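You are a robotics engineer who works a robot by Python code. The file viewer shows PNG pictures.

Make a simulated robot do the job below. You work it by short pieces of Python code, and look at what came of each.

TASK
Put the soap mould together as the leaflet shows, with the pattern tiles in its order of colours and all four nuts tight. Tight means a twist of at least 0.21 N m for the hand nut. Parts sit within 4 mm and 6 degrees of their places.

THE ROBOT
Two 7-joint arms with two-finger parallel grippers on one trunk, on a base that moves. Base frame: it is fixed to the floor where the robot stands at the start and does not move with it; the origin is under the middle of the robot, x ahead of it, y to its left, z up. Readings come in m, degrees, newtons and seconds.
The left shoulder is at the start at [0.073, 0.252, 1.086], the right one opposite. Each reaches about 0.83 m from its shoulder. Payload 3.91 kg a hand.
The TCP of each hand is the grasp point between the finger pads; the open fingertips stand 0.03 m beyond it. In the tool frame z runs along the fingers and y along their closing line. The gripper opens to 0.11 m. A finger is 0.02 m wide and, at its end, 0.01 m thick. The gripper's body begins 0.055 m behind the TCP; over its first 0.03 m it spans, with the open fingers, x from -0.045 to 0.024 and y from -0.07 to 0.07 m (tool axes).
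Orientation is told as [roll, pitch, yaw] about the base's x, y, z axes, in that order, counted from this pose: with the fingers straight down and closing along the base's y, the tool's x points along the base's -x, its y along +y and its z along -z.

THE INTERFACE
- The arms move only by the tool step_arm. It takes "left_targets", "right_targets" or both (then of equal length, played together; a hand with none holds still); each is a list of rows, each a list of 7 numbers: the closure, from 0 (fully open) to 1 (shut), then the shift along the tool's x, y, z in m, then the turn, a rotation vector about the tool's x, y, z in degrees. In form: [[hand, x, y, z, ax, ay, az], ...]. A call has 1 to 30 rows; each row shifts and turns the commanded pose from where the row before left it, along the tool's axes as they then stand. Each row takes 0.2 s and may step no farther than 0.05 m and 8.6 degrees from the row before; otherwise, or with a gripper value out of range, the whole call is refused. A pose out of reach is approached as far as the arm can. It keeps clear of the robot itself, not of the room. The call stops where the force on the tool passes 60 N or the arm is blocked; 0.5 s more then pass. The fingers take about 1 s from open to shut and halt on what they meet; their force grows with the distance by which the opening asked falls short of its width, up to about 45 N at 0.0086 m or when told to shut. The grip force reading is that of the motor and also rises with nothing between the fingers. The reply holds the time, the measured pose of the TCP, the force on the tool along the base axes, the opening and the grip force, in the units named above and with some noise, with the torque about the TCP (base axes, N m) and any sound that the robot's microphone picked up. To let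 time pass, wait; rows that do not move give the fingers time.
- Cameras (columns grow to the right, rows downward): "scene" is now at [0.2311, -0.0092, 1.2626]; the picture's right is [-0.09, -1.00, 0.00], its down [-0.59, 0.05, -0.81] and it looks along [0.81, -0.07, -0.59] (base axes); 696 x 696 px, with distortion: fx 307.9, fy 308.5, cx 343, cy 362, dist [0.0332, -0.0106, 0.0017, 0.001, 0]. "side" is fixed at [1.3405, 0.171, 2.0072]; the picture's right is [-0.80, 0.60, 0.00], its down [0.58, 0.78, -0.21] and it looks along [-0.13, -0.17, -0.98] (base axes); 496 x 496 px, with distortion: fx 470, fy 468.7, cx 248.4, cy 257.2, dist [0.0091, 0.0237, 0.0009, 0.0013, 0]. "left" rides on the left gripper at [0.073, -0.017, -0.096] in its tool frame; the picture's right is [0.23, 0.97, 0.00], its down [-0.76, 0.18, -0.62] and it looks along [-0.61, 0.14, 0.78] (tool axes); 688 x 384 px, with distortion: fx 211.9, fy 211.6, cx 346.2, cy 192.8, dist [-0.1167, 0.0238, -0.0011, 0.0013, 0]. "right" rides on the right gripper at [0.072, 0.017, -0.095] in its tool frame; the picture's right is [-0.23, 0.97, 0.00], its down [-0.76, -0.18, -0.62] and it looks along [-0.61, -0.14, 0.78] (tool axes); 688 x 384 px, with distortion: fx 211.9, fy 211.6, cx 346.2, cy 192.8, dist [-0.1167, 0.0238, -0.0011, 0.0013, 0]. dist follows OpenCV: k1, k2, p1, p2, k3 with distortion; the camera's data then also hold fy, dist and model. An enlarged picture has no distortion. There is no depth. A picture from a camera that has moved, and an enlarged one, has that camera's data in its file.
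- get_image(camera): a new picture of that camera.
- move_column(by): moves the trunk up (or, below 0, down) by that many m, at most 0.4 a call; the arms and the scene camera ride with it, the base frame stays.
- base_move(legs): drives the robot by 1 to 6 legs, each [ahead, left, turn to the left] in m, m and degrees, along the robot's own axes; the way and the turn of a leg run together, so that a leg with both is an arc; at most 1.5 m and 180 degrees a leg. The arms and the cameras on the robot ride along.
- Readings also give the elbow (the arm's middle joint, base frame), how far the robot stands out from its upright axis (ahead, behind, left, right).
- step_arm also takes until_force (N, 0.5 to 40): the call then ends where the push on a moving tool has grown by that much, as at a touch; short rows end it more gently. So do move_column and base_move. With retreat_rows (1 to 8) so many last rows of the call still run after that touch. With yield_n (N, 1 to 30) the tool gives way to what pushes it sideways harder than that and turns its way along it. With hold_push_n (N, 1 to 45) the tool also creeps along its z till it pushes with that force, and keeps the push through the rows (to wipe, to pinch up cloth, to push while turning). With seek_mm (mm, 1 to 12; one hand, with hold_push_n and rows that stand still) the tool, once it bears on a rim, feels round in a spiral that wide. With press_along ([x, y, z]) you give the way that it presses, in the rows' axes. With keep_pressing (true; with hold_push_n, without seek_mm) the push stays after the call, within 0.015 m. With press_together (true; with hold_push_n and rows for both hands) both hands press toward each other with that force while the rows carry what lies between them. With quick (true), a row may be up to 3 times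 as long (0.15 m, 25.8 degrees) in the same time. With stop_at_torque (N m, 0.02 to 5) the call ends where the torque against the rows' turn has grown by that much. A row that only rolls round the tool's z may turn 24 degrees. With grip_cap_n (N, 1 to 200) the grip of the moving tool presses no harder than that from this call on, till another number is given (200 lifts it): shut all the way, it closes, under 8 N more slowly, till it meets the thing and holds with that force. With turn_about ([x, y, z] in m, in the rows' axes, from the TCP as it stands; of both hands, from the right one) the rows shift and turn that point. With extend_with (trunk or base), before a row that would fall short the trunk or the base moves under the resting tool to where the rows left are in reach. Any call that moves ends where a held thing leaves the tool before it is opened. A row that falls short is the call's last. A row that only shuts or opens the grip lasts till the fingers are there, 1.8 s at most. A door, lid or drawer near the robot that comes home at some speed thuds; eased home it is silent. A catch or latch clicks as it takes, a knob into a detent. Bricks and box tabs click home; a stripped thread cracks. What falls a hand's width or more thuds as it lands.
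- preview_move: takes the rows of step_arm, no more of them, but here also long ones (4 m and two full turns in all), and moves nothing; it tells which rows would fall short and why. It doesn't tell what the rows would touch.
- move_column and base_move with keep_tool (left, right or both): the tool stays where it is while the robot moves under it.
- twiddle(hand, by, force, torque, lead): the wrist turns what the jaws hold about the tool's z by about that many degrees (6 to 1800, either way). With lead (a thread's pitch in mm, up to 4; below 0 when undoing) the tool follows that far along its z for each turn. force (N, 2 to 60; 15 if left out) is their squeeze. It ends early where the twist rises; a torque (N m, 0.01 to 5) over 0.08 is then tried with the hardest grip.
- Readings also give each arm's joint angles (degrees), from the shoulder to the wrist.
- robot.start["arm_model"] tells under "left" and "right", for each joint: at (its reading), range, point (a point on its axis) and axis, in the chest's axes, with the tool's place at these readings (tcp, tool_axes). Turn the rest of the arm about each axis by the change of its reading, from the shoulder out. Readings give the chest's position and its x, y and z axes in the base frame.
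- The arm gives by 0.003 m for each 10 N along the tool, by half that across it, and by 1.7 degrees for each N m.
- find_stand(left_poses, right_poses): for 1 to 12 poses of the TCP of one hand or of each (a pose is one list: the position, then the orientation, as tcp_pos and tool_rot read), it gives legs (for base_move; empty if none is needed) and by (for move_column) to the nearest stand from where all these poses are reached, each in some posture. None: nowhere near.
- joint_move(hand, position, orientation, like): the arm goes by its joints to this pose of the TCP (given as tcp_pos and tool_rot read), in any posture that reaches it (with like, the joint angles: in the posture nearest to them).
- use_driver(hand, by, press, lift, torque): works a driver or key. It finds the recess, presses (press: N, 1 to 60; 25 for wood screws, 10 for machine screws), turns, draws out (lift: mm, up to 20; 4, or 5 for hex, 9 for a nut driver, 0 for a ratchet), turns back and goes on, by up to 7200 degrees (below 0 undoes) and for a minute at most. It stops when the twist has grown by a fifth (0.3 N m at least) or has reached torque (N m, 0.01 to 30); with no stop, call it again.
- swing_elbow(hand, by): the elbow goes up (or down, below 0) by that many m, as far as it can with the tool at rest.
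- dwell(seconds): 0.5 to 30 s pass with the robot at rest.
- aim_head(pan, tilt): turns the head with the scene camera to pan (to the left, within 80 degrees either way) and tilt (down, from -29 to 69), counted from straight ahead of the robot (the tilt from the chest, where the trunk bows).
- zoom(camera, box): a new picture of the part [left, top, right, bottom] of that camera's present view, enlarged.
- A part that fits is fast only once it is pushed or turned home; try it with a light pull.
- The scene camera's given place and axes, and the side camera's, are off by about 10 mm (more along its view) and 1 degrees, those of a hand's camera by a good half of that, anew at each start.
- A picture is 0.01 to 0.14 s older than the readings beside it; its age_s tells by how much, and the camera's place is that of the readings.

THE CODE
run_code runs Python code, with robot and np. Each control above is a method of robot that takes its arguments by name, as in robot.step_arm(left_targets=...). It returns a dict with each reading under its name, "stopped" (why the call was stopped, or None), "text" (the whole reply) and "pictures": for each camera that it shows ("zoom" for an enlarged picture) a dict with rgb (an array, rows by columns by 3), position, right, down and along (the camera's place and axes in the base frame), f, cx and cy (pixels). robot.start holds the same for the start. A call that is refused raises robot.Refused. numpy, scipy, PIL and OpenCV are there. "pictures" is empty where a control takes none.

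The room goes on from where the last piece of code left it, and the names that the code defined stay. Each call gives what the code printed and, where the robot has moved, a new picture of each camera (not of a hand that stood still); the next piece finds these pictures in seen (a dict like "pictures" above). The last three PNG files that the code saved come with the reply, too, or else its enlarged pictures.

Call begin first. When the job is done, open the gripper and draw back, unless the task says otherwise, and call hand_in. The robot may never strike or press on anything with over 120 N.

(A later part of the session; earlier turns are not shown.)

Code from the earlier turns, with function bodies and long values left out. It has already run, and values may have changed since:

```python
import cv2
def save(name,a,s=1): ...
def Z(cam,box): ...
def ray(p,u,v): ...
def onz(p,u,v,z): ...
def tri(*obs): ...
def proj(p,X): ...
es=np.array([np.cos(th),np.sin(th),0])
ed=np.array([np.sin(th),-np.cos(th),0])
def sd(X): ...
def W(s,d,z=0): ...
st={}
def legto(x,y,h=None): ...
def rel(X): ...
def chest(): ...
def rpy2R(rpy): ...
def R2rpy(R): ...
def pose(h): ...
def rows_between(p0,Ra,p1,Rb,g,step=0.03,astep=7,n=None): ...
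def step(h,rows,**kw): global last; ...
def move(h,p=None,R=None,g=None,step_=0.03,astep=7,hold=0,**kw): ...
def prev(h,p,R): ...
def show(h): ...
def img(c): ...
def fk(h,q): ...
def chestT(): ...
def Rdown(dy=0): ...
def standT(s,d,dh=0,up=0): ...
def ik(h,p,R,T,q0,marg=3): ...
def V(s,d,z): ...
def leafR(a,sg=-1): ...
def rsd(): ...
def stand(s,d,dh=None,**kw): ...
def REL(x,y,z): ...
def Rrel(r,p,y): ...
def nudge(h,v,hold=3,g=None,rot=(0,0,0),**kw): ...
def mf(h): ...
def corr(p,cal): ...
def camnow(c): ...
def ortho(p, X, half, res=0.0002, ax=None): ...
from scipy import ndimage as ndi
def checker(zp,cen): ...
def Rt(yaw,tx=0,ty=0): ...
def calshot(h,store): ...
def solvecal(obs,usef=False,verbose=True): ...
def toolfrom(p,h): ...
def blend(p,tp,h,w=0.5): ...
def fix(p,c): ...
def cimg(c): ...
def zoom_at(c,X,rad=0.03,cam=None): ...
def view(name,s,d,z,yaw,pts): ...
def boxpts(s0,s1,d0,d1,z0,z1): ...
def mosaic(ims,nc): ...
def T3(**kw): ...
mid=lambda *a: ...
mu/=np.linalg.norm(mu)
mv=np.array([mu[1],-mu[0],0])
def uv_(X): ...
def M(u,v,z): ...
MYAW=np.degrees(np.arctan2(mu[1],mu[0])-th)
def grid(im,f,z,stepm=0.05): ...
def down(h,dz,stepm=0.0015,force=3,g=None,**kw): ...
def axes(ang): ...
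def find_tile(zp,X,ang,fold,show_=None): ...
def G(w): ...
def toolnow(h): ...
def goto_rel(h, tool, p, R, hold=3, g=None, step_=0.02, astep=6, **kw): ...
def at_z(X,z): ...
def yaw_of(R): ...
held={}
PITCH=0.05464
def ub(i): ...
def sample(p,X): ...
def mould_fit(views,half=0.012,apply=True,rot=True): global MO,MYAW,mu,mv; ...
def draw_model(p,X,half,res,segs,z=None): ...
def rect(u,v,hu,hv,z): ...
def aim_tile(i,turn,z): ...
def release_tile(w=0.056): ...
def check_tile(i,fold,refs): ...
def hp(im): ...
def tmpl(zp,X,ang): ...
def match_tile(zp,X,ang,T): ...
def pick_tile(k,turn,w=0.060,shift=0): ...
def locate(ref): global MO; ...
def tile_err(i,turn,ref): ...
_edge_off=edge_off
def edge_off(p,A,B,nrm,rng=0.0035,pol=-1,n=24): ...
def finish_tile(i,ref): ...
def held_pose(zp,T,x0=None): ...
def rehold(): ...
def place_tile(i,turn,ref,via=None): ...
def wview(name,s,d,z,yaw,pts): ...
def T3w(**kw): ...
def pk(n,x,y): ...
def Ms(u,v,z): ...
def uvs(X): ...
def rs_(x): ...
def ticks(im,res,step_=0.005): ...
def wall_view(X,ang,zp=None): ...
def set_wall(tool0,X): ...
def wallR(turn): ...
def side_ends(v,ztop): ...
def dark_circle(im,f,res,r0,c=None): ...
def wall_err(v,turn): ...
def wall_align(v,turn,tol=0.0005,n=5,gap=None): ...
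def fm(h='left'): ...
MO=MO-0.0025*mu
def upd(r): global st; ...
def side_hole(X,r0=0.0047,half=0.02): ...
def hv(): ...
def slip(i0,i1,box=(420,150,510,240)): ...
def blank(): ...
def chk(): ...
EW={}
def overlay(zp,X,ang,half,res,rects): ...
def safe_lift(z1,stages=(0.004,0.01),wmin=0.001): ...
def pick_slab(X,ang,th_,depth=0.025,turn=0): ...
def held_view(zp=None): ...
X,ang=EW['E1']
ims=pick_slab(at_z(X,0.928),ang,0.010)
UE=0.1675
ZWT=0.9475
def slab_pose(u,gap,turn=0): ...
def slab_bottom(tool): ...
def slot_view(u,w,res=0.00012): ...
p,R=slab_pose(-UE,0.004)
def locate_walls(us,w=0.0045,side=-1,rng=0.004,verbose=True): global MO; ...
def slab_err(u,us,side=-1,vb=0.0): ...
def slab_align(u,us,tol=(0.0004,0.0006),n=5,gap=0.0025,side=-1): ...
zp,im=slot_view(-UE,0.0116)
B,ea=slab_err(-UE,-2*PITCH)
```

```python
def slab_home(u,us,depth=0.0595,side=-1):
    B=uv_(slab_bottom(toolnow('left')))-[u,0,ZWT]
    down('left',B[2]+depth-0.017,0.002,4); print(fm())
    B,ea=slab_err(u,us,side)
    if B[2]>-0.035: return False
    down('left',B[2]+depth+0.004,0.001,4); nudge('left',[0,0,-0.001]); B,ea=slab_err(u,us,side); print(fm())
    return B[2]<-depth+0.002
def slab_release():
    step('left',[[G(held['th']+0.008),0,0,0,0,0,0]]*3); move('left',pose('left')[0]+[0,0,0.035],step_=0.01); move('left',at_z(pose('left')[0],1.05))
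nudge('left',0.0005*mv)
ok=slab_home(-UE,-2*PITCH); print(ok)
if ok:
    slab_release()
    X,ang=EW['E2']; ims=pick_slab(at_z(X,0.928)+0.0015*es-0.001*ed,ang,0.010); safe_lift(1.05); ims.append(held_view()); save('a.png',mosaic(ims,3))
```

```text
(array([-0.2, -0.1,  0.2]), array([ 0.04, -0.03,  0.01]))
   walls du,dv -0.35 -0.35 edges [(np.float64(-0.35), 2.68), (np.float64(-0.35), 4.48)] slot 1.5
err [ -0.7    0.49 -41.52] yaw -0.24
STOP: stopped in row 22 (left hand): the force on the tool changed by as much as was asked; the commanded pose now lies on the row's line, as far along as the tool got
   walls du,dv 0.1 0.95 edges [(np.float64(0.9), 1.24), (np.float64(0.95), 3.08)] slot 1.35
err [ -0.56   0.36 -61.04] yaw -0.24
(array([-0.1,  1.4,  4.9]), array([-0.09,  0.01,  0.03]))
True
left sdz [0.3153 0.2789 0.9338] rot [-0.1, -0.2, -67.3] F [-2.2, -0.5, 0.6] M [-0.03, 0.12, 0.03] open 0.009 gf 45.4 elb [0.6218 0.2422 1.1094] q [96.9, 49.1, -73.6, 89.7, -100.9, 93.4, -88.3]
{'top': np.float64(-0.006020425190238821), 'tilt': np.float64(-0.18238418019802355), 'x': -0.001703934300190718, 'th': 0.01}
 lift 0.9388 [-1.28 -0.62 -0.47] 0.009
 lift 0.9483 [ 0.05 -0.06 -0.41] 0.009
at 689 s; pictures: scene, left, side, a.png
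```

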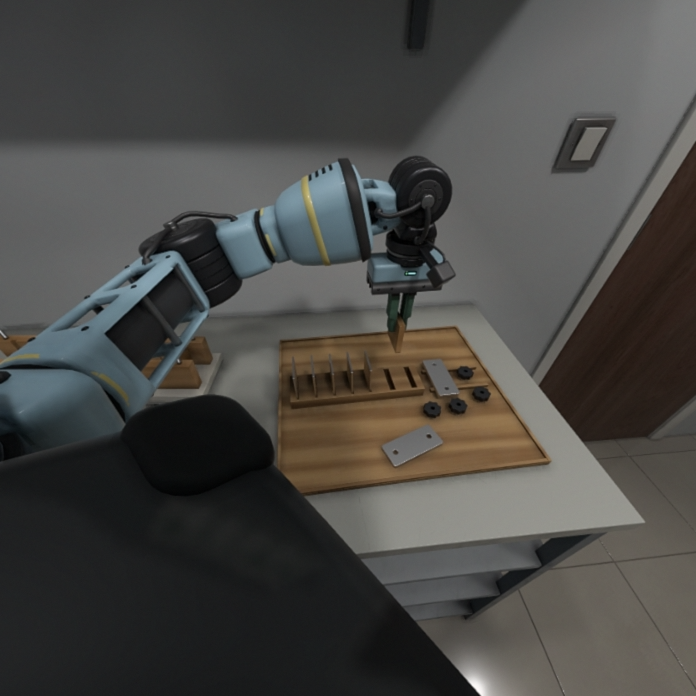

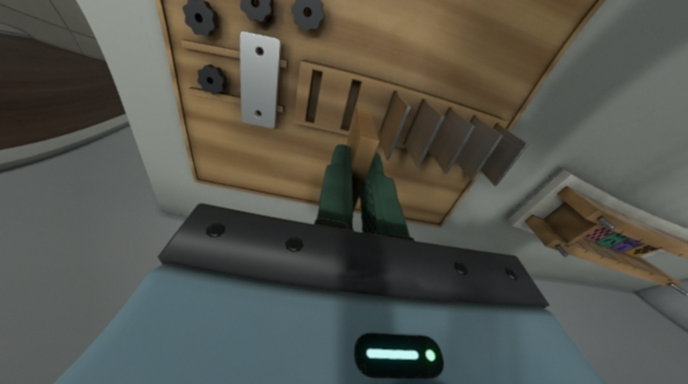

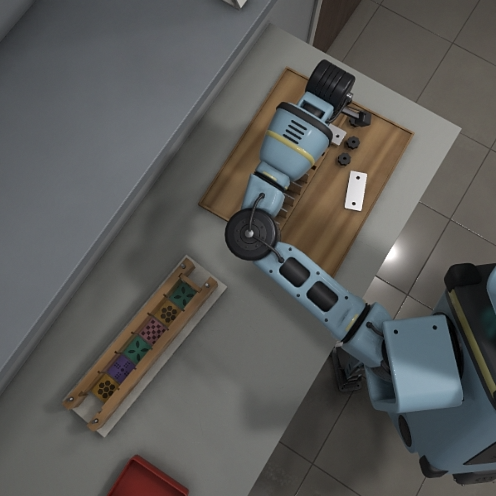

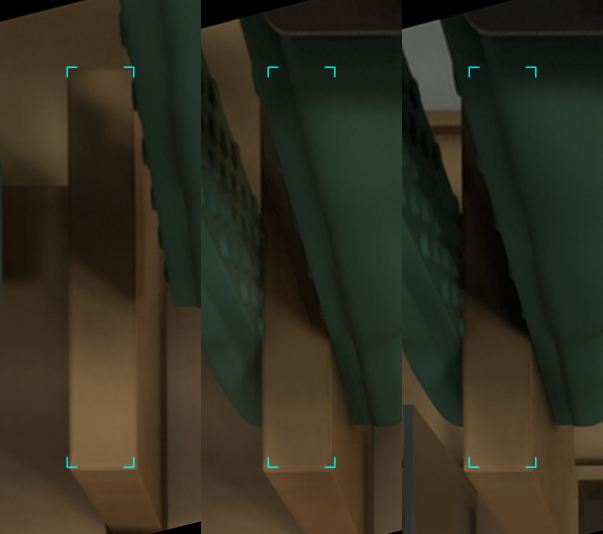

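```python
held['x']=-0.0011; held['y']=0.0006; held['h']=0.060
def slab_place(u,us,w,depth=0.0595,vb=0):
    p,R=slab_pose(u,0.005); move('left',at_z(p,pose('left')[0][2]),R,step_=0.02,astep=5); move('left',p+[0,0,0.004],R,step_=0.008,hold=3)
    locate_walls(us,rng=0.007)
    B=slab_align(u,us)
    zp,im=slot_view(u,w); save('a.png',mosaic([im[400:],held_view()[250:]],2))
    down('left',B[2]+0.008,0.0007,3); B,ea=slab_err(u,us); print(fm())
    if B[2]>-0.004: return False
    return slab_home(u,us,depth)
move('left',W(0.55,0.28,1.05),Rdown(0),step_=0.02); stand(0.73,-0.315); upd(robot.aim_head(pan=50,tilt=42))
ok=slab_place(UE,2*PITCH,0.0116); print(ok); show('left')
if ok: slab_release()
```

```text
stand [  0.7282  -0.3157 -50.0405] None t 2.3
   walls du,dv 0.4 1.65 edges [(np.float64(1.65), 1.49), (np.float64(1.6), 1.21)] slot 1.53
   walls du,dv -0.0 -0.05 edges [(np.float64(-0.05), 1.54), (np.float64(-0.1), 1.19)] slot 1.59
err [-0.38 -2.98  7.94] yaw -0.37
   walls du,dv -1.0 0.9 edges [(np.float64(0.9), 1.73), (np.float64(0.85), 1.15)] slot 1.59
err [ 0.29 -0.82  3.77] yaw 0.14
   walls du,dv 0.85 -0.15 edges [(np.float64(-0.15), 1.5), (np.float64(-0.15), 1.13)] slot 1.59
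err [-0.75 -0.71  3.57] yaw 0.2
   walls du,dv -0.55 0.7 edges [(np.float64(0.7), 1.65), (np.float64(0.65), 1.09)] slot 1.6
err [0.23 0.32 3.19] yaw 0.16
bottom err mm [0.23 0.32 3.19] yaw 0.16
   walls du,dv -0.65 -0.5 edges [(np.float64(-0.5), 1.64), (np.float64(-0.5), 1.48)] slot 1.57
err [ 0.32  0.48 -8.7 ] yaw 0.16
(array([-0. , -0.2,  0.3]), array([-0.05,  0.01, -0.01]))
(array([ 0. ,  0.2, -0.3]), array([-0.01, -0.  , -0.03]))
   walls du,dv 0.65 -1.4 edges [(np.float64(-1.4), 1.71), (np.float64(-1.45), 1.17)] slot 1.58
err [  0.07   0.33 -42.95] yaw 0.14
STOP: stopped in row 21 (left hand): the force on the tool changed by as much as was asked; the commanded pose now lies on the row's line, as far along as the tool got
   walls du,dv -0.9 0.6 edges [(np.float64(0.6), 1.71), (np.float64(0.6), 1.38)] slot 1.61
err [ -0.05   0.77 -61.74] yaw 0.16
(array([0.2, 0.4, 2.3]), array([0.02, 0.01, 0.01]))
True
left sdz [1.07   0.3604 0.9529] rot [-0.5, -0.1, -74.7] F [0.1, 0.8, 1.8] M [0.02, -0.01, 0.01] open 0.009 gf 45.1 elb [1.1438 0.0616 1.1878] q [104.0, 118.2, -90.7, 88.1, -84.7, 80.6, -164.9]
at 719 s; pictures: scene, right, left, side, a.png
```

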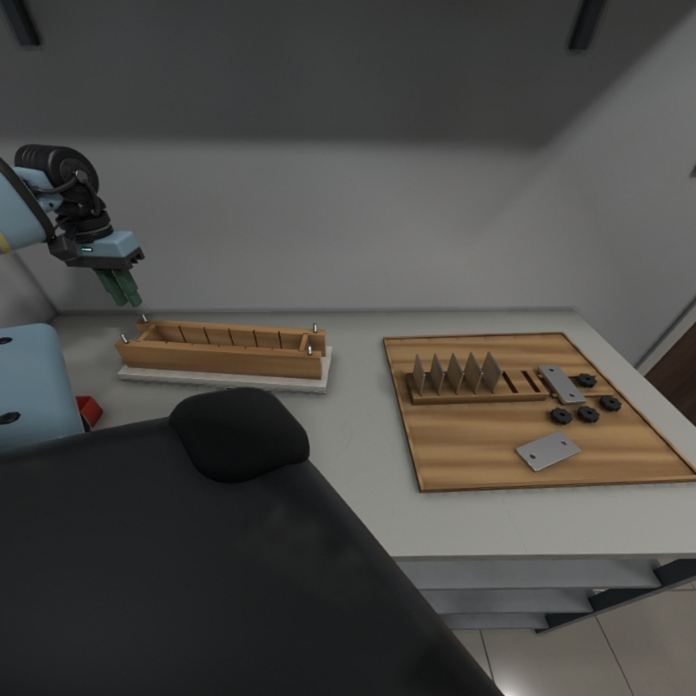

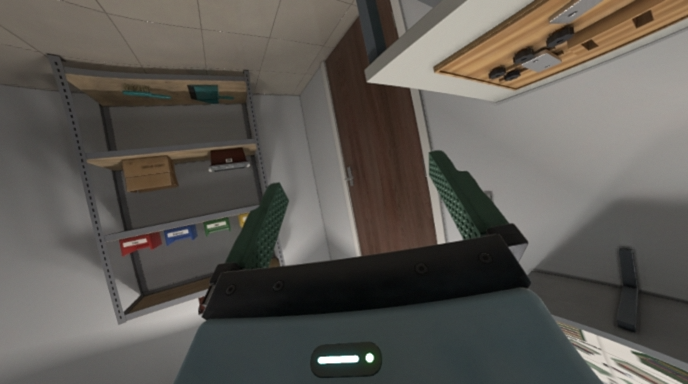

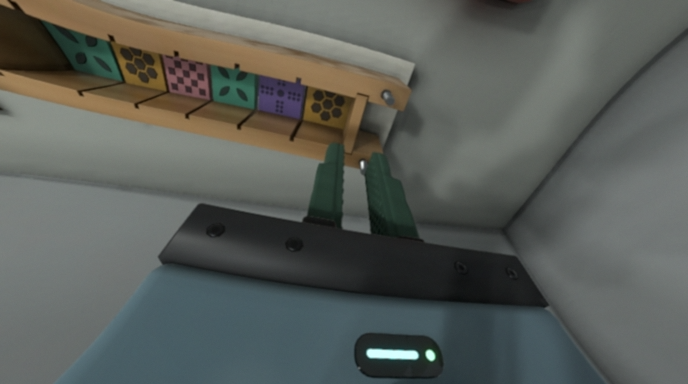

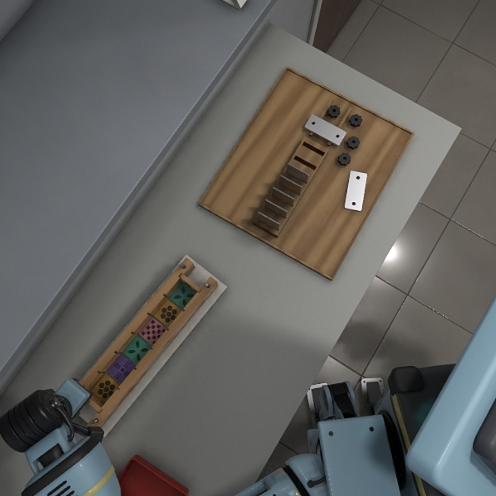

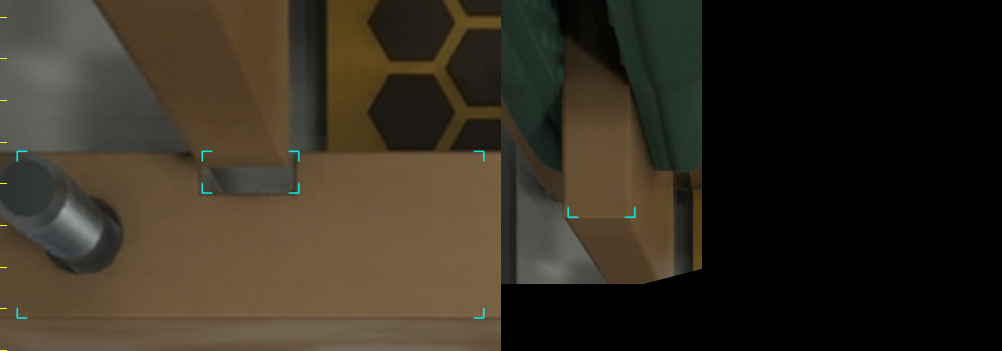

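```python
move('left',W(0.85,0.3,1.06),Rdown(0),step_=0.04,g=G(0.11)); stand(0.675,-0.315)
a,b=axes(3.2); D0=W(0.3622,0.2785,0.946); DS=[D0+a*0.0368*i for i in range(5)]
move('left',at_z(DS[2],1.06)+0.02*a,Rdown(3.2),step_=0.04,hold=3)
zp=zoom_at('left',np.array([DS[i]+b*j+a*k for i in(0,4) for j in(-0.035,0.035) for k in (-0.005,0.005)]))
im1=overlay(zp,DS[2],3.2,(0.09,0.04),0.00018,[(0.0368*i,0,0.0015,0.03) for i in range(-2,3)])
move('left',at_z(DS[2],1.04)+0.02*a+0.06*b,Rdown(3.2),step_=0.04,hold=3)
zp2=zoom_at('left',np.array([DS[i]+b*j+a*k for i in(0,4) for j in(-0.035,0.035) for k in (-0.005,0.005)]))
im2=overlay(zp2,DS[2],3.2,(0.09,0.04),0.00018,[(0.0368*i,0,0.0015,0.03) for i in range(-2,3)])
save('a.png',mosaic([im1,im2],1))
```

```text
stand [  0.6798  -0.3132 -49.9405] None t 1.5
at 726 s; pictures: scene, right, left, side, a.png
```

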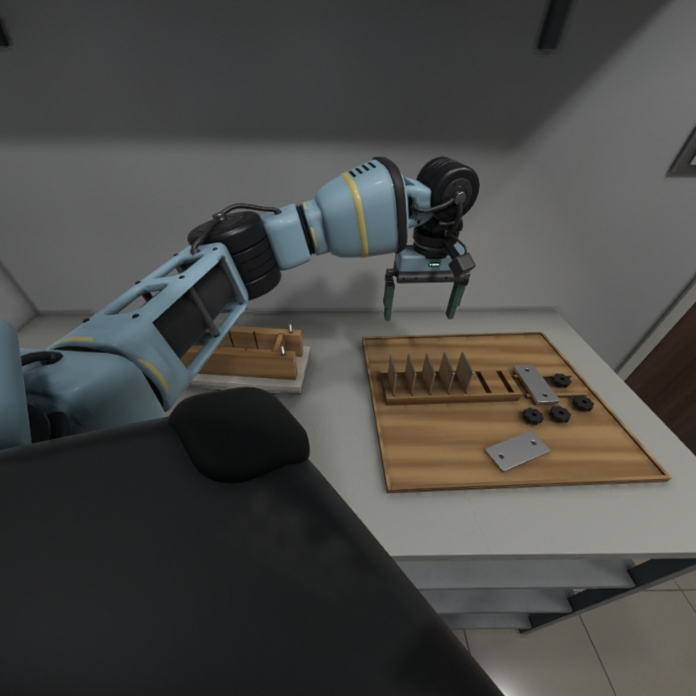

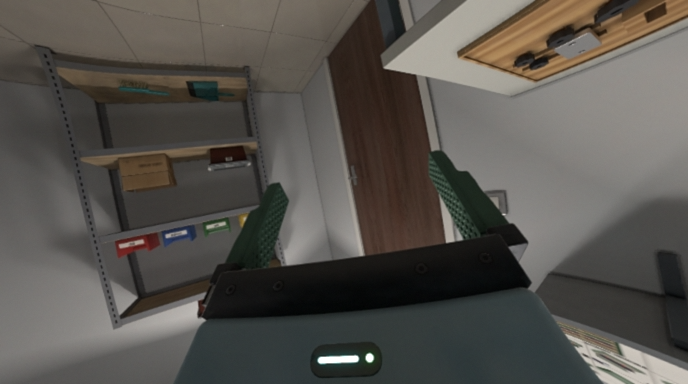

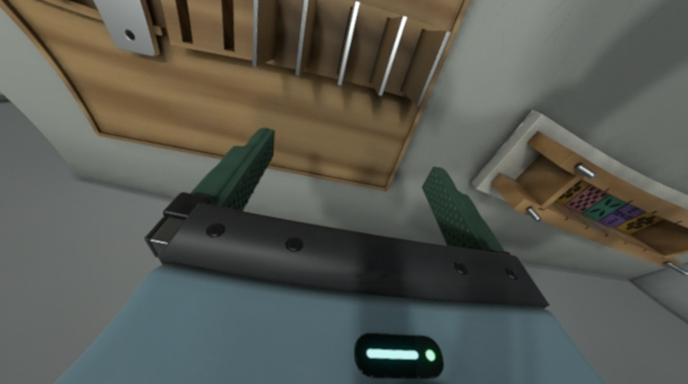

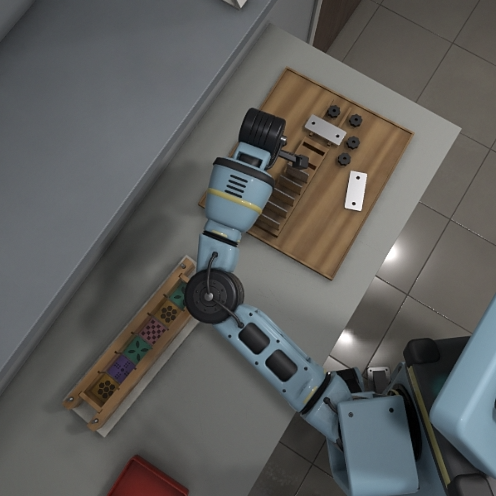

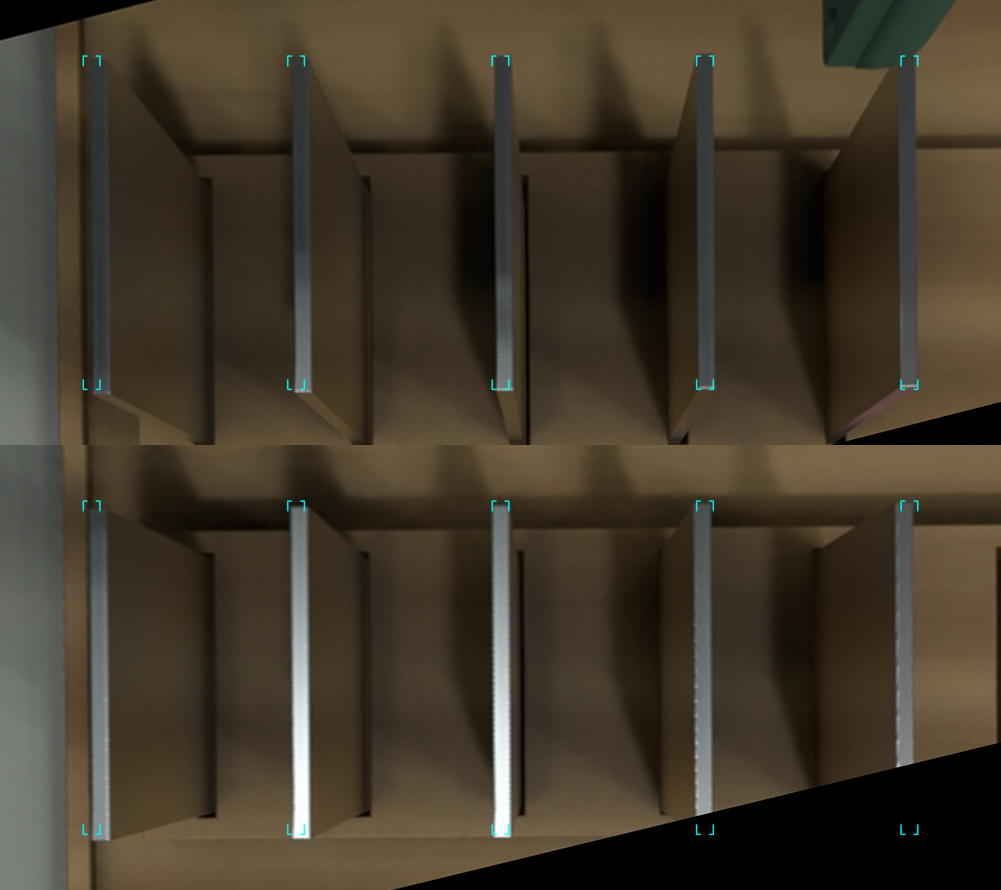

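```python
a,b=axes(3.7); Dm=DS[2]-0.0003*a-0.0004*b; DS=[Dm+a*0.0363*(i-2) for i in range(5)]
def side_view():
    # the held sheet's own plane, seen from the hand camera
    pp,R=pose('left'); zp=zoom_at('left',np.array([pp+R@np.array([x,0,z]) for x in(0.0,0.04) for z in(-0.005,0.095)])); pp,R=zp['tool']; res=0.0002
    U,Vv=np.meshgrid(np.arange(-0.02,0.02,res/2),np.arange(-0.005,0.1,res)); 
    return zp
def held_outline(zp):
    pp,R=zp['tool']; im=np.ascontiguousarray(zp['rgb'].copy()); t=np.radians(held['tilt']); dn_=R@np.array([-np.sin(t),0,np.cos(t)]); ex=R@np.array([np.cos(t),0,np.sin(t)])
    T=pp+R@np.array([held['x'],held['y'],-held['top']])+ex*0.03
    for X in [T+R[:,1]*sg*held['th']/2+dn_*hh for sg in(1,-1) for hh in(0,held['h'])]:
        u=proj(zp,X)[0]; cv2.circle(im,(int(u[0]*16),int(u[1]*16)),24,(0,255,255),-1,cv2.LINE_AA,4)
    return im
ims=pick_slab(DS[4],3.7,0.003); held['y']=0.0006; held['h']=0.078; safe_lift(1.07,wmin=0.0012)
save('a.png',mosaic([ims[0],held_view()],2)); save('b.png',held_outline(side_view()))
```

```text
left sdz [0.5071 0.2692 0.9539] rot [0.0, -0.5, -66.9] F [-2.5, -1.9, 0.6] M [-0.06, 0.14, -0.09] open 0.0022 gf 45.0 elb [0.814  0.2458 1.133 ] q [103.0, 57.9, -79.3, 99.8, -95.8, 92.4, -85.2]
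{'top': np.float64(-0.006867635469797406), 'tilt': np.float64(-0.3762926159039356), 'x': 0.00026902141498267397, 'th': 0.003}
 lift 0.9555 [-3.04 -0.68 -1.51] 0.0022
 lift 0.9654 [-1.1  -1.07 -1.72] 0.0022
at 738 s; pictures: scene, left, side, a.png, b.png
```

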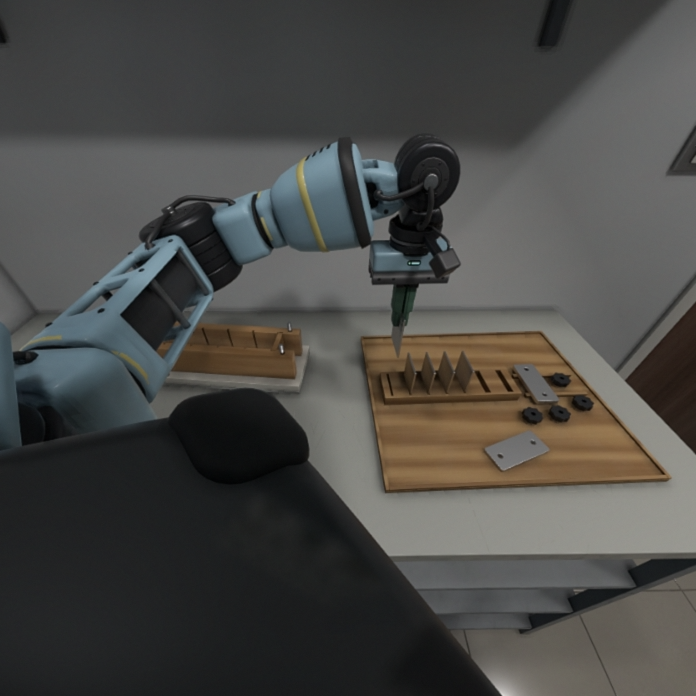

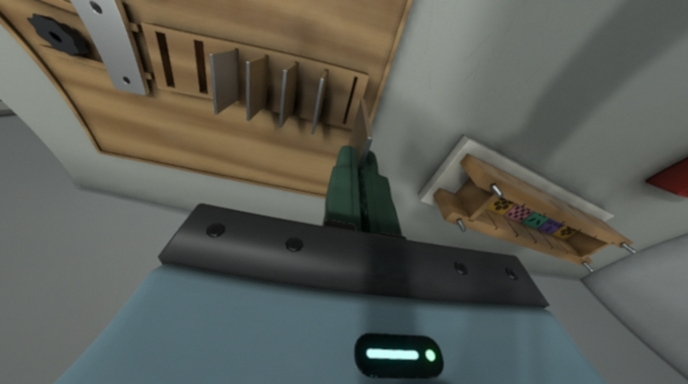

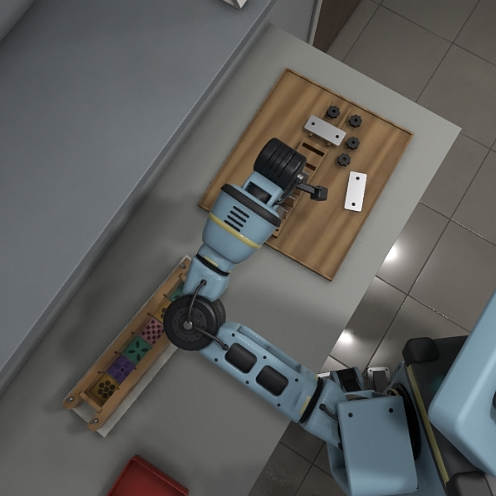

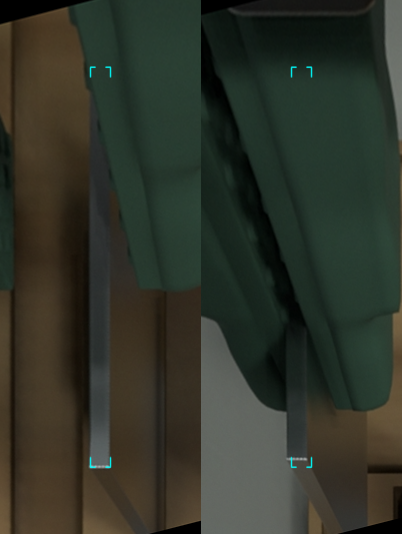

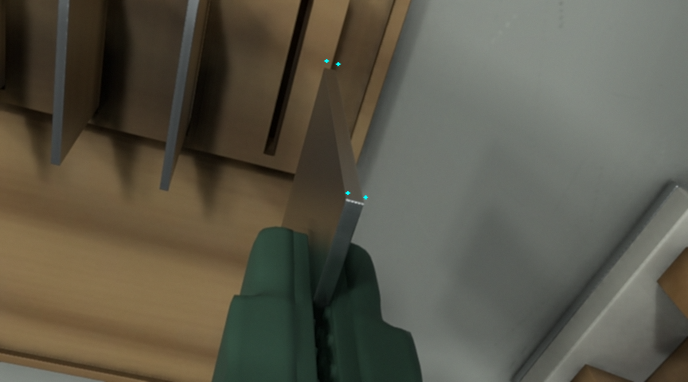

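```python
held['x']=-0.0010
def slab_place(u,us,w,depth=0.0595,ims=None):
    p,R=slab_pose(u,0.005); move('left',at_z(p,pose('left')[0][2]),R,step_=0.02,astep=5); move('left',p+[0,0,0.004],R,step_=0.008,hold=3)
    locate_walls(us,rng=0.007)
    for att in range(2):
        B=slab_align(u,us)
        zp,im=slot_view(u,w)
        if ims is not None: ims.append(im[430:,100:400])
        down('left',B[2]+0.008,0.0007,3); B,ea=slab_err(u,us); print(fm())
        if B[2]<-0.004: return slab_home(u,us,depth)
        nudge('left',[0,0,0.004])
    return False
ims=[]; ok=slab_place(2*PITCH,PITCH,0.0045,ims=ims); print(ok); show('left'); save('a.png',mosaic(ims,3))
if ok: slab_release()
```

```text
walls du,dv 0.85 1.05 edges [(np.float64(1.05), 1.02), (np.float64(0.95), 0.91)] slot 1.26
   walls du,dv -0.05 -0.0 edges [(np.float64(-0.0), 1.02), (np.float64(-0.05), 0.99)] slot 1.25
err [-1.22  0.4   9.7 ] yaw 0.1
   walls du,dv 0.1 -0.9 edges [(np.float64(-0.9), 1.01), (np.float64(-1.0), 0.99)] slot 1.23
err [-0.19 -0.52  2.26] yaw 0.04
bottom err mm [-0.19 -0.52  2.26] yaw 0.04
   walls du,dv -0.1 0.25 edges [(np.float64(0.25), 1.02), (np.float64(0.25), 1.06)] slot 1.21
err [ 0.42 -0.99 -7.13] yaw 0.06
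(array([-0. ,  0.9, -0.4]), array([-0.05,  0.01, -0.02]))
(array([ 0.3, -0.1, -1. ]), array([ 0.  , -0.01,  0.  ]))
   walls du,dv -0.15 -1.4 edges [(np.float64(-1.45), 1.16), (np.float64(-1.4), 1.71)] slot 1.38
err [  0.55   0.04 -43.24] yaw 0.06
STOP: stopped in row 20 (left hand): the force on the tool changed by as much as was asked; the commanded pose now lies on the row's line, as far along as the tool got
   walls du,dv 0.4 0.55 edges [(np.float64(0.45), 1.21), (np.float64(0.55), 2.01)] slot 1.52
err [  0.19   0.03 -60.31] yaw 0.1
(array([0. , 0.4, 2.4]), array([0.06, 0.03, 0.  ]))
True
left sdz [1.013  0.3549 0.9731] rot [-0.1, -0.6, -74.8] F [0.5, -0.4, 1.8] M [0.06, -0.01, 0.0] open 0.0022 gf 45.0 elb [1.0992 0.0591 1.1882] q [105.6, 119.5, -88.1, 90.9, -86.1, 84.3, -163.1]
at 762 s; pictures: scene, left, side, a.png
```

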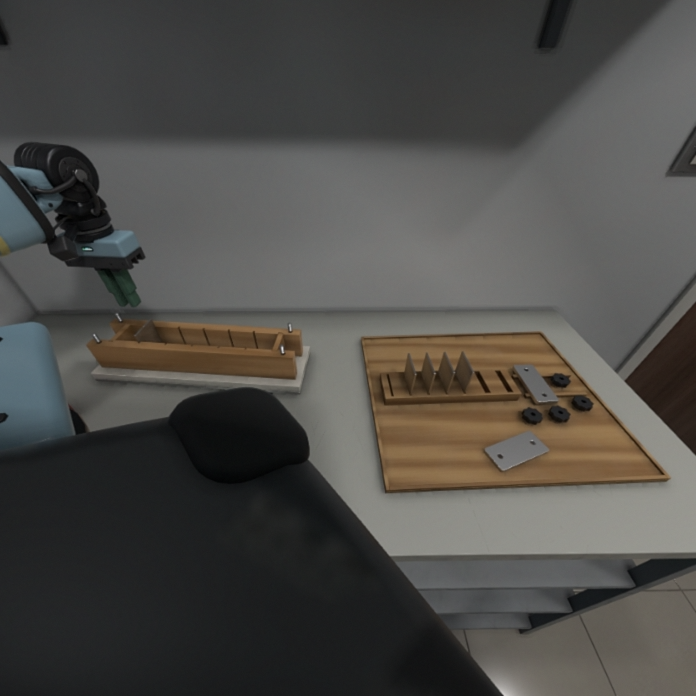

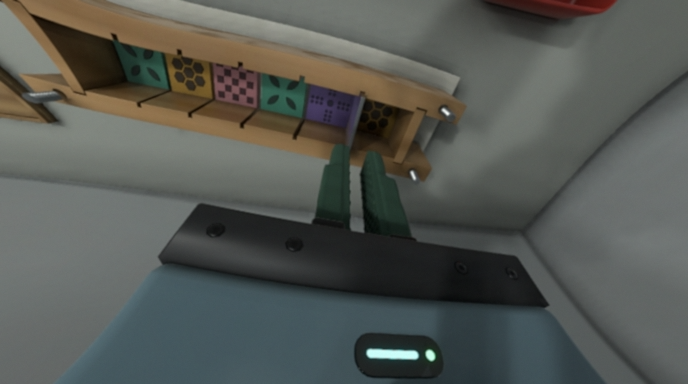

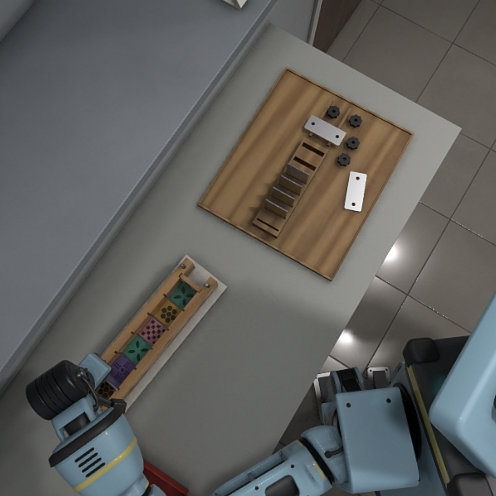

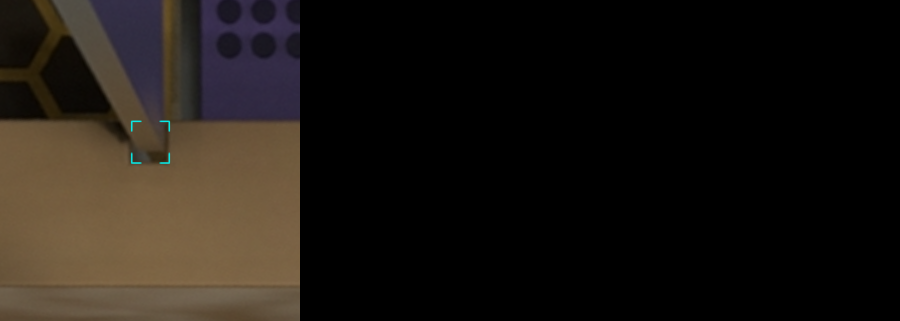

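```python
def pair_off(zp,X,a,b,w,span,rng=0.003):
    ts=np.arange(-w/2-rng,w/2+rng,0.00005); P_=np.array([[X+a*t+b*j for t in ts] for j in np.linspace(*span,24)])
    g=np.log(np.maximum(sample(zp,P_),3)); gr=np.abs(ndi.gaussian_filter1d(g,3,axis=1,order=1)).mean(0); n=int(round(w/0.00005)); s=np.sqrt(gr[n:]*gr[:-n]); i=np.argmax(s); return ts[i]+w/2,s[i]*20
def measure_x():
    pp,R=pose('left'); zp=zoom_at('left',pp-R[:,2]*held['top']+R[:,0]*0.02,0.03); pp,R=zp['tool']; C=pp+R@np.array([held['x']+0.03,0.0006,-held['top']])
    o,s=_edge_off(zp,C-R[:,1]*0.0009,C+R[:,1]*0.0009,R[:,0],0.004,0,10); print('   near edge',round(o*1000,2),round(float(s),2)); return o,s
def pick_div(X,ang):
    h='left'; R=Rdown(ang); a,b=axes(ang); zt=X[2]; th_=0.003
    move(h,at_z(pose(h)[0],1.06)); move(h,at_z(X,1.06),R,g=G(0.04),step_=0.04); move(h,at_z(X,zt+0.04),R,hold=3)
    zp=zoom_at(h,X,0.04); du,s=pair_off(zp,X,a,b,0.003,(-0.027,0.0)); X=X+a*du
    o,s2=_edge_off(zp,X-b*0.03-a*0.0009,X-b*0.03+a*0.0009,b,0.003,0,10); X=X+b*o; print('div',round(du*1000,2),round(float(s),2),round(o*1000,2),round(float(s2),2))
    ims=[overlay(zp,X,ang,(0.015,0.04),0.00015,[(0,0,th_/2,0.03)])]
    goto_rel(h,zp['tool'],at_z(X,zt+0.033)-a*0.0006,R,g=G(0.017),hold=2)
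    goto_rel(h,toolnow(h),at_z(X,zt+0.005)-a*0.0006,R,step_=0.004,hold=1,until_force=3); assert not st['stopped']
    step(h,[[1,0,0,0,0,0,0]]*3,grip_cap_n=200); step(h,[[1,0,0,0,0,0,0]]*3); print('grip',st['left_opening'],mf(h))
    pp,RR=toolnow(h); up=RR.T@np.array([0,0,1.])
    held.clear(); held.update(top=zt-pp[2],tilt=np.degrees(np.arctan2(up[0],-up[2])),x=float((X-pp)@RR[:,0]),th=th_,y=0.0006,h=0.078)
    o0,s=measure_x(); held['x']+=0.6*o0 if abs(o0)<0.0025 else 0
    o0,s=measure_x(); safe_lift(1.07,wmin=0.0012); o1,s=measure_x(); ims.append(held_view())
    return ims,abs(o1-o0)<0.0008
allims=[]
for di,u,us in [(3,-2*PITCH,-PITCH),(2,PITCH,0)]:
    ims,good=pick_div(DS[di],3.7); allims+=[i[213:] for i in ims]
    if not good: print('moved in hand?'); break
    ok=slab_place(u,us,0.0045,ims=allims); print(ok)
    if not ok: break
    slab_release()
save('a.png',mosaic(allims,6),0.7)
```

```text
div -1.2 1.02 -0.1 2.64
grip 0.0023 [ 0.39 -0.56  0.43]
   near edge -0.35 2.01
   near edge -0.15 2.0
 lift 0.9537 [ 0.24  0.1  -0.59] 0.0023
 lift 0.9642 [-0.05  0.08 -0.96] 0.0023
   near edge 0.3 2.17
   walls du,dv 0.45 -0.1 edges [(np.float64(-0.1), 2.88), (np.float64(-0.1), 2.81)] slot 1.38
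   walls du,dv -0.0 -0.05 edges [(np.float64(-0.05), 2.65), (np.float64(-0.05), 2.74)] slot 1.31
err [-0.44 -0.11  9.22] yaw 0.19
   walls du,dv 0.55 0.45 edges [(np.float64(0.4), 2.6), (np.float64(0.45), 2.93)] slot 1.33
err [-1.38  0.08  2.86] yaw 0.15
   walls du,dv -0.3 -1.05 edges [(np.float64(-1.05), 2.76), (np.float64(-1.05), 3.18)] slot 1.35
err [ 0.26 -0.99  3.25] yaw 0.13
   walls du,dv 0.1 0.1 edges [(np.float64(0.1), 2.64), (np.float64(0.1), 3.14)] slot 1.38
err [ 0.32 -1.07  3.24] yaw 0.14
   walls du,dv -1.05 -0.25 edges [(np.float64(-0.25), 2.77), (np.float64(-0.25), 3.21)] slot 1.39
err [0.49 1.06 2.27] yaw 0.14
   walls du,dv -0.0 -0.1 edges [(np.float64(-0.05), 3.03), (np.float64(-0.1), 3.12)] slot 1.43
err [0.46 1.22 2.17] yaw 0.14
bottom err mm [0.46 1.22 2.17] yaw 0.14
   walls du,dv 0.8 -0.15 edges [(np.float64(-0.15), 2.8), (np.float64(-0.15), 3.03)] slot 1.32
err [ 0.38  0.95 -8.84] yaw 0.16
(array([-0.4,  0.1, -1.7]), array([ 0.01,  0.01, -0.01]))
(array([ 0.1, -0.2, -0.4]), array([-0.01, -0.  ,  0.02]))
   walls du,dv 0.2 -0.4 edges [(np.float64(-0.4), 2.26), (np.float64(-0.4), 2.87)] slot 1.49
err [  0.46   1.67 -42.44] yaw 0.15
STOP: stopped in row 22 (left hand): the force on the tool changed by as much as was asked; the commanded pose now lies on the row's line, as far along as the tool got
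   walls du,dv -0.05 0.65 edges [(np.float64(0.65), 1.37), (np.float64(0.65), 3.24)] slot 1.1
err [  0.22   1.11 -61.33] yaw 0.06
(array([-0. ,  0.1,  2.1]), array([ 0.05, -0.01,  0.01]))
True
div -1.5 0.71 -0.75 2.6
grip 0.0025 [1.38 1.29 0.07]
   near edge -0.95 1.8
   near edge -0.4 1.82
 lift 0.9542 [ 0.78  0.74 -1.  ] 0.0025
 lift 0.9645 [ 1.48  1.16 -1.39] 0.0025
   near edge -0.4 2.23
   walls du,dv -0.9 1.35 edges [(np.float64(1.35), 1.37), (np.float64(3.4), 1.12)] slot 1.2
   walls du,dv -0.05 -0.0 edges [(np.float64(-0.0), 1.39), (np.float64(2.05), 1.14)] slot 1.16
err [ 0.85 -1.84  8.7 ] yaw 0.33
   walls du,dv 0.1 0.25 edges [(np.float64(0.25), 1.36), (np.float64(2.3), 1.16)] slot 1.32
err [0.67 0.28 1.28] yaw 0.28
   walls du,dv -0.45 -1.0 edges [(np.float64(-1.0), 1.4), (np.float64(0.9), 1.22)] slot 1.23
err [-0.18 -0.57  1.62] yaw 0.36
bottom err mm [-0.18 -0.57  1.62] yaw 0.36
   walls du,dv 0.75 1.85 edges [(np.float64(1.85), 1.25), (np.float64(3.35), 1.24)] slot 1.51
err [ 0.19 -0.15 -7.33] yaw 0.31
(array([ 1.5, -0.4, -0.1]), array([ 0.02,  0.19, -0.02]))
(array([ 1.3,  0.3, -0.9]), array([ 0.02,  0.12, -0.03]))
   walls du,dv 0.25 -2.1 edges [(np.float64(-2.1), 1.19), (np.float64(-2.1), 1.53)] slot 1.88
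err [  0.14   0.59 -45.67] yaw 0.16
STOP: stopped in row 18 (left hand): the force on the tool changed by as much as was asked; the commanded pose now lies on the row's line, as far along as the tool got
   walls du,dv -4.7 3.8 edges [(np.float64(0.3), 1.16), (np.float64(3.8), 1.51)] slot 0.71
err [  4.92  -2.84 -60.29] yaw 0.29
(array([ 0.8,  0. , -0. ]), array([-0.01,  0.02, -0.04]))
True
at 843 s; pictures: scene, left, side, a.png
```

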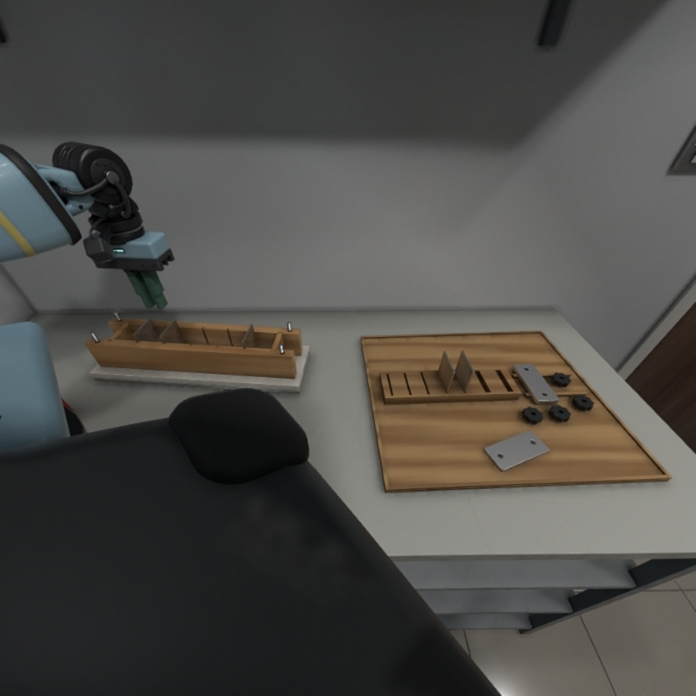

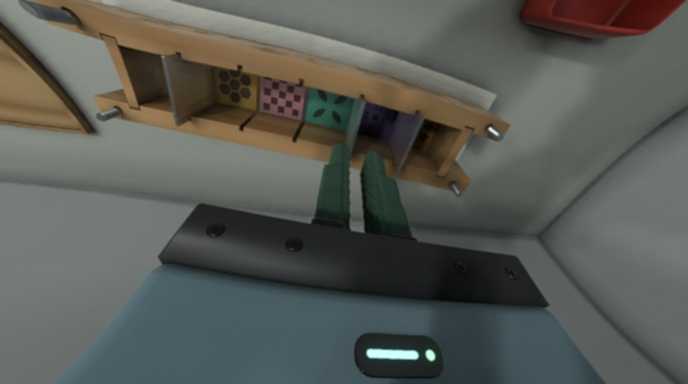

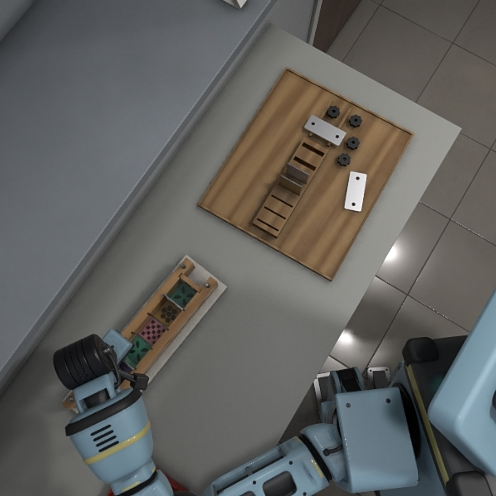

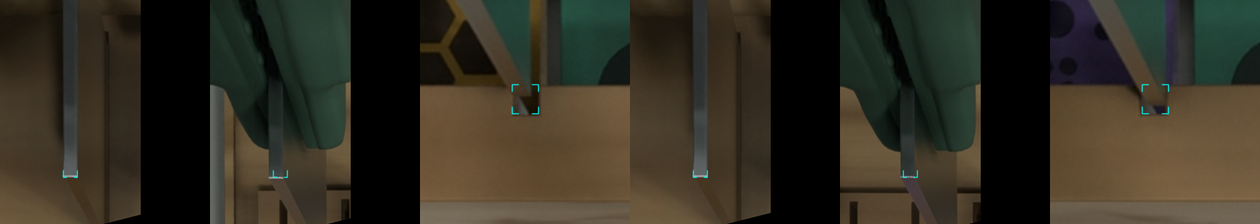

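```python
MO=MO+0.0047*mu-0.0035*mv
BAND=[(0.001,0.004)]
def first_edge(p,A,B,nrm,rng):
    ts=np.arange(-rng,rng+1e-9,0.00005); P_=A+np.linspace(0,1,30)[:,None]*(B-A); uv=proj(p,(P_[:,None,:]+ts[None,:,None]*nrm).reshape(-1,3))
    g=np.stack([ndi.map_coordinates(p['rgb'][...,c].astype(float),[uv[:,1],uv[:,0]],order=1,mode='nearest') for c in range(3)],-1).reshape(30,len(ts),3)
    gr=np.linalg.norm(ndi.gaussian_filter1d(np.log(g+4).mean(0),3,axis=0,order=1),axis=1)
    pk_=[i for i in range(3,len(ts)-3) if gr[i]>=gr[i-1] and gr[i]>=gr[i+1] and gr[i]>0.4*gr.max() and gr[i]*20>0.5]
    i=pk_[0] if pk_ else int(np.argmax(gr)); return ts[i],gr[i]*20
def locate_walls(us,w=0.0045,side=-1,rng=0.004,verbose=True):
    global MO
    zp=zoom_at('left',M(us,side*0.03,ZWT),0.022)
    os_=[first_edge(zp,M(us+a_,side*0.0261,ZWT),M(us+b_,side*0.0261,ZWT),mv,rng) for a_,b_ in((w/2+0.008,0.021),(-0.02,-w/2-0.005))]
    dv=np.mean([o[0] for o in os_]) if abs(os_[0][0]-os_[1][0])<0.0004 else max(os_,key=lambda o:o[1])[0]
    ts=np.arange(-w/2-rng-0.001,w/2+rng+0.001,0.00005); vv=side*0.0261+dv+side*np.linspace(*BAND[0],12)
    P_=np.array([[M(us+t,v,ZWT) for t in ts] for v in vv]); g=np.log(np.maximum(sample(zp,P_),3)); gr=np.abs(ndi.gaussian_filter1d(g,3,axis=1,order=1)).mean(0)
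    n=int(round(w/0.00005)); sc_=np.sqrt(gr[n:]*gr[:-n]); i=np.argmax(sc_); du=ts[i]+w/2
    print('   w',round(du*1000,2),[round(o[0]*1000,2) for o in os_],round(float(sc_[i]*20),2),end=' ')
    MO=MO+du*mu+dv*mv; return zp
allims=[]
for di,u,us,band in [(1,0,-PITCH,(0.001,0.004)),(0,-PITCH,-PITCH,(0.0038,0.0047))]:
    BAND[0]=band
    ims,good=pick_div(DS[di]-0.0012*es,3.7); allims+=[i[213:] for i in ims]
    if not good: print('moved in hand?'); break
    if u==us:
        p,R=slab_pose(u,0.005); move('left',at_z(p,1.07),R,step_=0.02,astep=5); move('left',p+[0,0,0.002],R,step_=0.008,hold=3)
        locate_walls(us,rng=0.005); B=slab_align(u,us); allims.append(slot_view(u,0.0045)[1][430:,100:400]); break
    ok=slab_place(u,us,0.0045,ims=allims); print(ok)
    if not ok: break
    slab_release()
save('a.png',mosaic(allims,6),0.8)
```

```text
div 1.4 0.57 -0.25 2.31
grip 0.0025 [-0.51 -0.06  0.07]
   near edge -1.1 1.92
   near edge -0.45 1.88
 lift 0.9554 [-0.17  0.16 -1.3 ] 0.0025
 lift 0.9664 [-0.65 -0.33 -1.21] 0.0025
   near edge -0.0 2.18
   w -0.3 [np.float64(0.5), np.float64(0.55)] 1.46    w -0.0 [np.float64(-0.0), np.float64(-0.0)] 1.41 err [ 0.3   0.14 10.64] yaw 0.12
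bottom err mm [ 0.3   0.14 10.64] yaw 0.12
   w 0.25 [np.float64(-0.5), np.float64(-0.45)] 1.3 err [ 0.52 -0.19 -8.2 ] yaw 0.13
(array([ 0.6,  0.3, -0.8]), array([-0.01, -0.04,  0.01]))
(array([ 0.9, -0.9, -0.5]), array([0.05, 0.03, 0.  ]))
   w -0.65 [np.float64(0.6), np.float64(0.75)] 1.37 err [  0.01   0.35 -42.84] yaw 0.13
STOP: stopped in row 21 (left hand): the force on the tool changed by as much as was asked; the commanded pose now lies on the row's line, as far along as the tool got
   w -0.25 [np.float64(-1.1), np.float64(-0.95)] 1.76 err [  0.1   -0.07 -60.55] yaw 0.14
(array([0.6, 1. , 2.8]), array([0.04, 0.  , 0.01]))
True
div 0.1 0.25 -0.5 2.49
grip 0.0025 [2.26 1.21 0.25]
   near edge -0.65 1.68
   near edge -0.25 1.67
 lift 0.9546 [ 1.82  1.1  -1.72] 0.0025
 lift 0.9648 [ 2.18  0.83 -1.49] 0.0025
   near edge -0.25 2.2
   w 1.7 [np.float64(-0.4), np.float64(-0.65)] 1.43    w -0.05 [np.float64(0.15), np.float64(-0.15)] 1.36 err [-1.51 -2.15  7.57] yaw 0.02
   w -1.5 [np.float64(0.7), np.float64(0.45)] 1.15 err [-0.33 -0.97  2.66] yaw 0.01
   w 0.55 [np.float64(0.55), np.float64(0.35)] 1.07 err [-0.09  0.14  1.97] yaw 0.05
bottom err mm [-0.09  0.14  1.97] yaw 0.05
at 909 s; pictures: scene, left, side, a.png
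```

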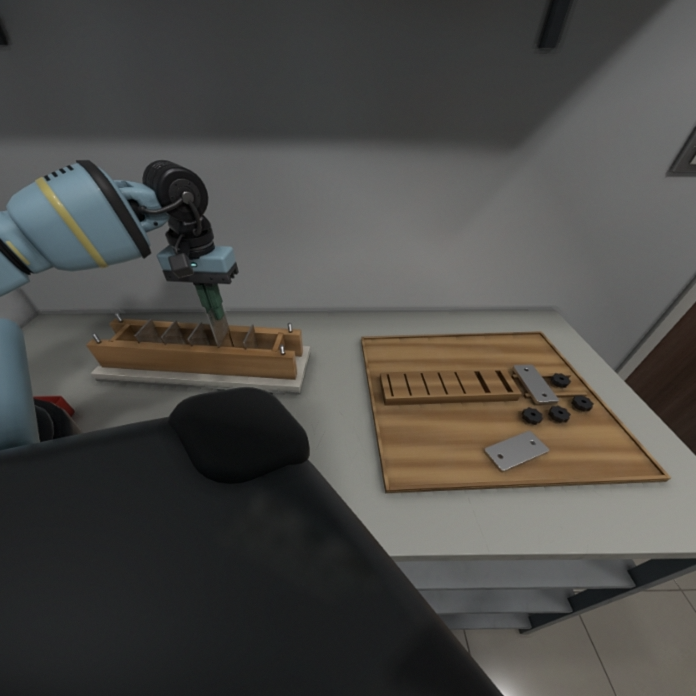

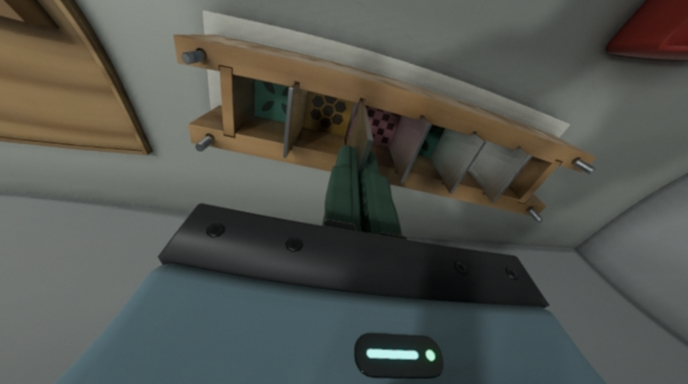

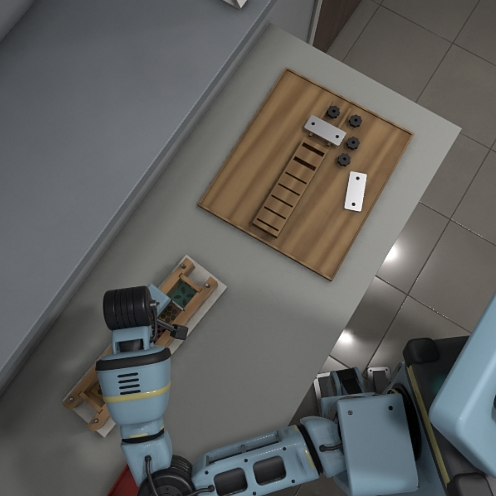

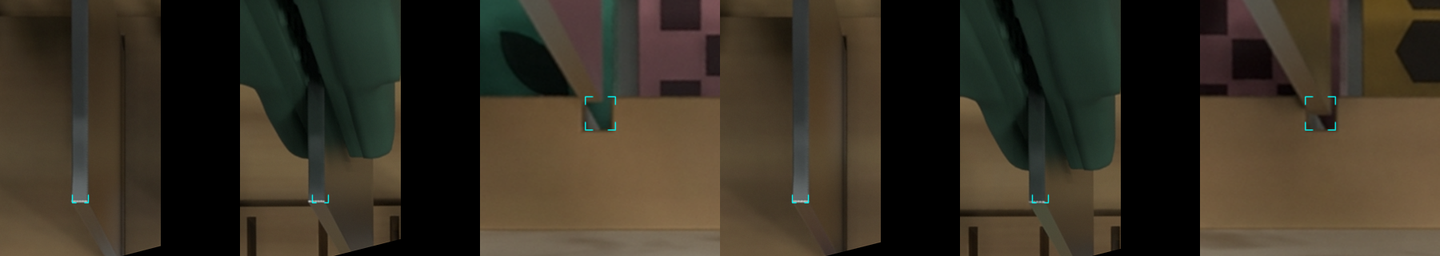

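```python
def bz(): return (uv_(slab_bottom(toolnow('left')))[2]-ZWT)
down('left',0.010,0.0007,3); print(bz(),fm())
assert bz()<-0.004
down('left',bz()+0.043,0.002,4); print(bz(),fm())
down('left',bz()+0.064,0.001,4); nudge('left',[0,0,-0.001]); print(bz(),fm())
assert bz()<-0.058
slab_release()
move('left',W(0.55,0.22,1.06),Rdown(30),step_=0.04,g=0); stand(0.42,-0.315); upd(robot.aim_head(pan=40,tilt=42))
WV={}
Pb=boxpts(0.1,0.28,0.18,0.35,0.87,0.885)
wview('A',0.27,0.26,1.03,90,Pb); wview('B',0.19,0.27,1.03,0,Pb); show('left')
save('a.png',mosaic([WV[k]['rgb'] for k in 'AB'],2))
```

```text
-0.007524165968033847 (array([ 0.6, -0.6, -1.3]), array([0.  , 0.  , 0.01]))
-0.04377614639862859 (array([ 0.7,  0.2, -1.2]), array([0.02, 0.01, 0.  ]))
STOP: stopped in row 20 (left hand): the force on the tool changed by as much as was asked; the commanded pose now lies on the row's line, as far along as the tool got
-0.05990780827602804 (array([ 0.2, -0.6,  2.6]), array([-0.05,  0.03,  0.03]))
stand [  0.4214  -0.3181 -50.2405] None t 2.5
left sdz [0.1882 0.2696 1.031 ] rot [0.0, -0.2, -70.5] F [-0.5, 0.5, 0.3] M [0.0, 0.01, 0.0] open 0.1101 gf 0.1 elb [0.4894 0.2435 1.1642] q [111.2, 47.3, -77.7, 87.9, -92.1, 100.5, -89.4]
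at 936 s; pictures: scene, right, left, side, a.png
```

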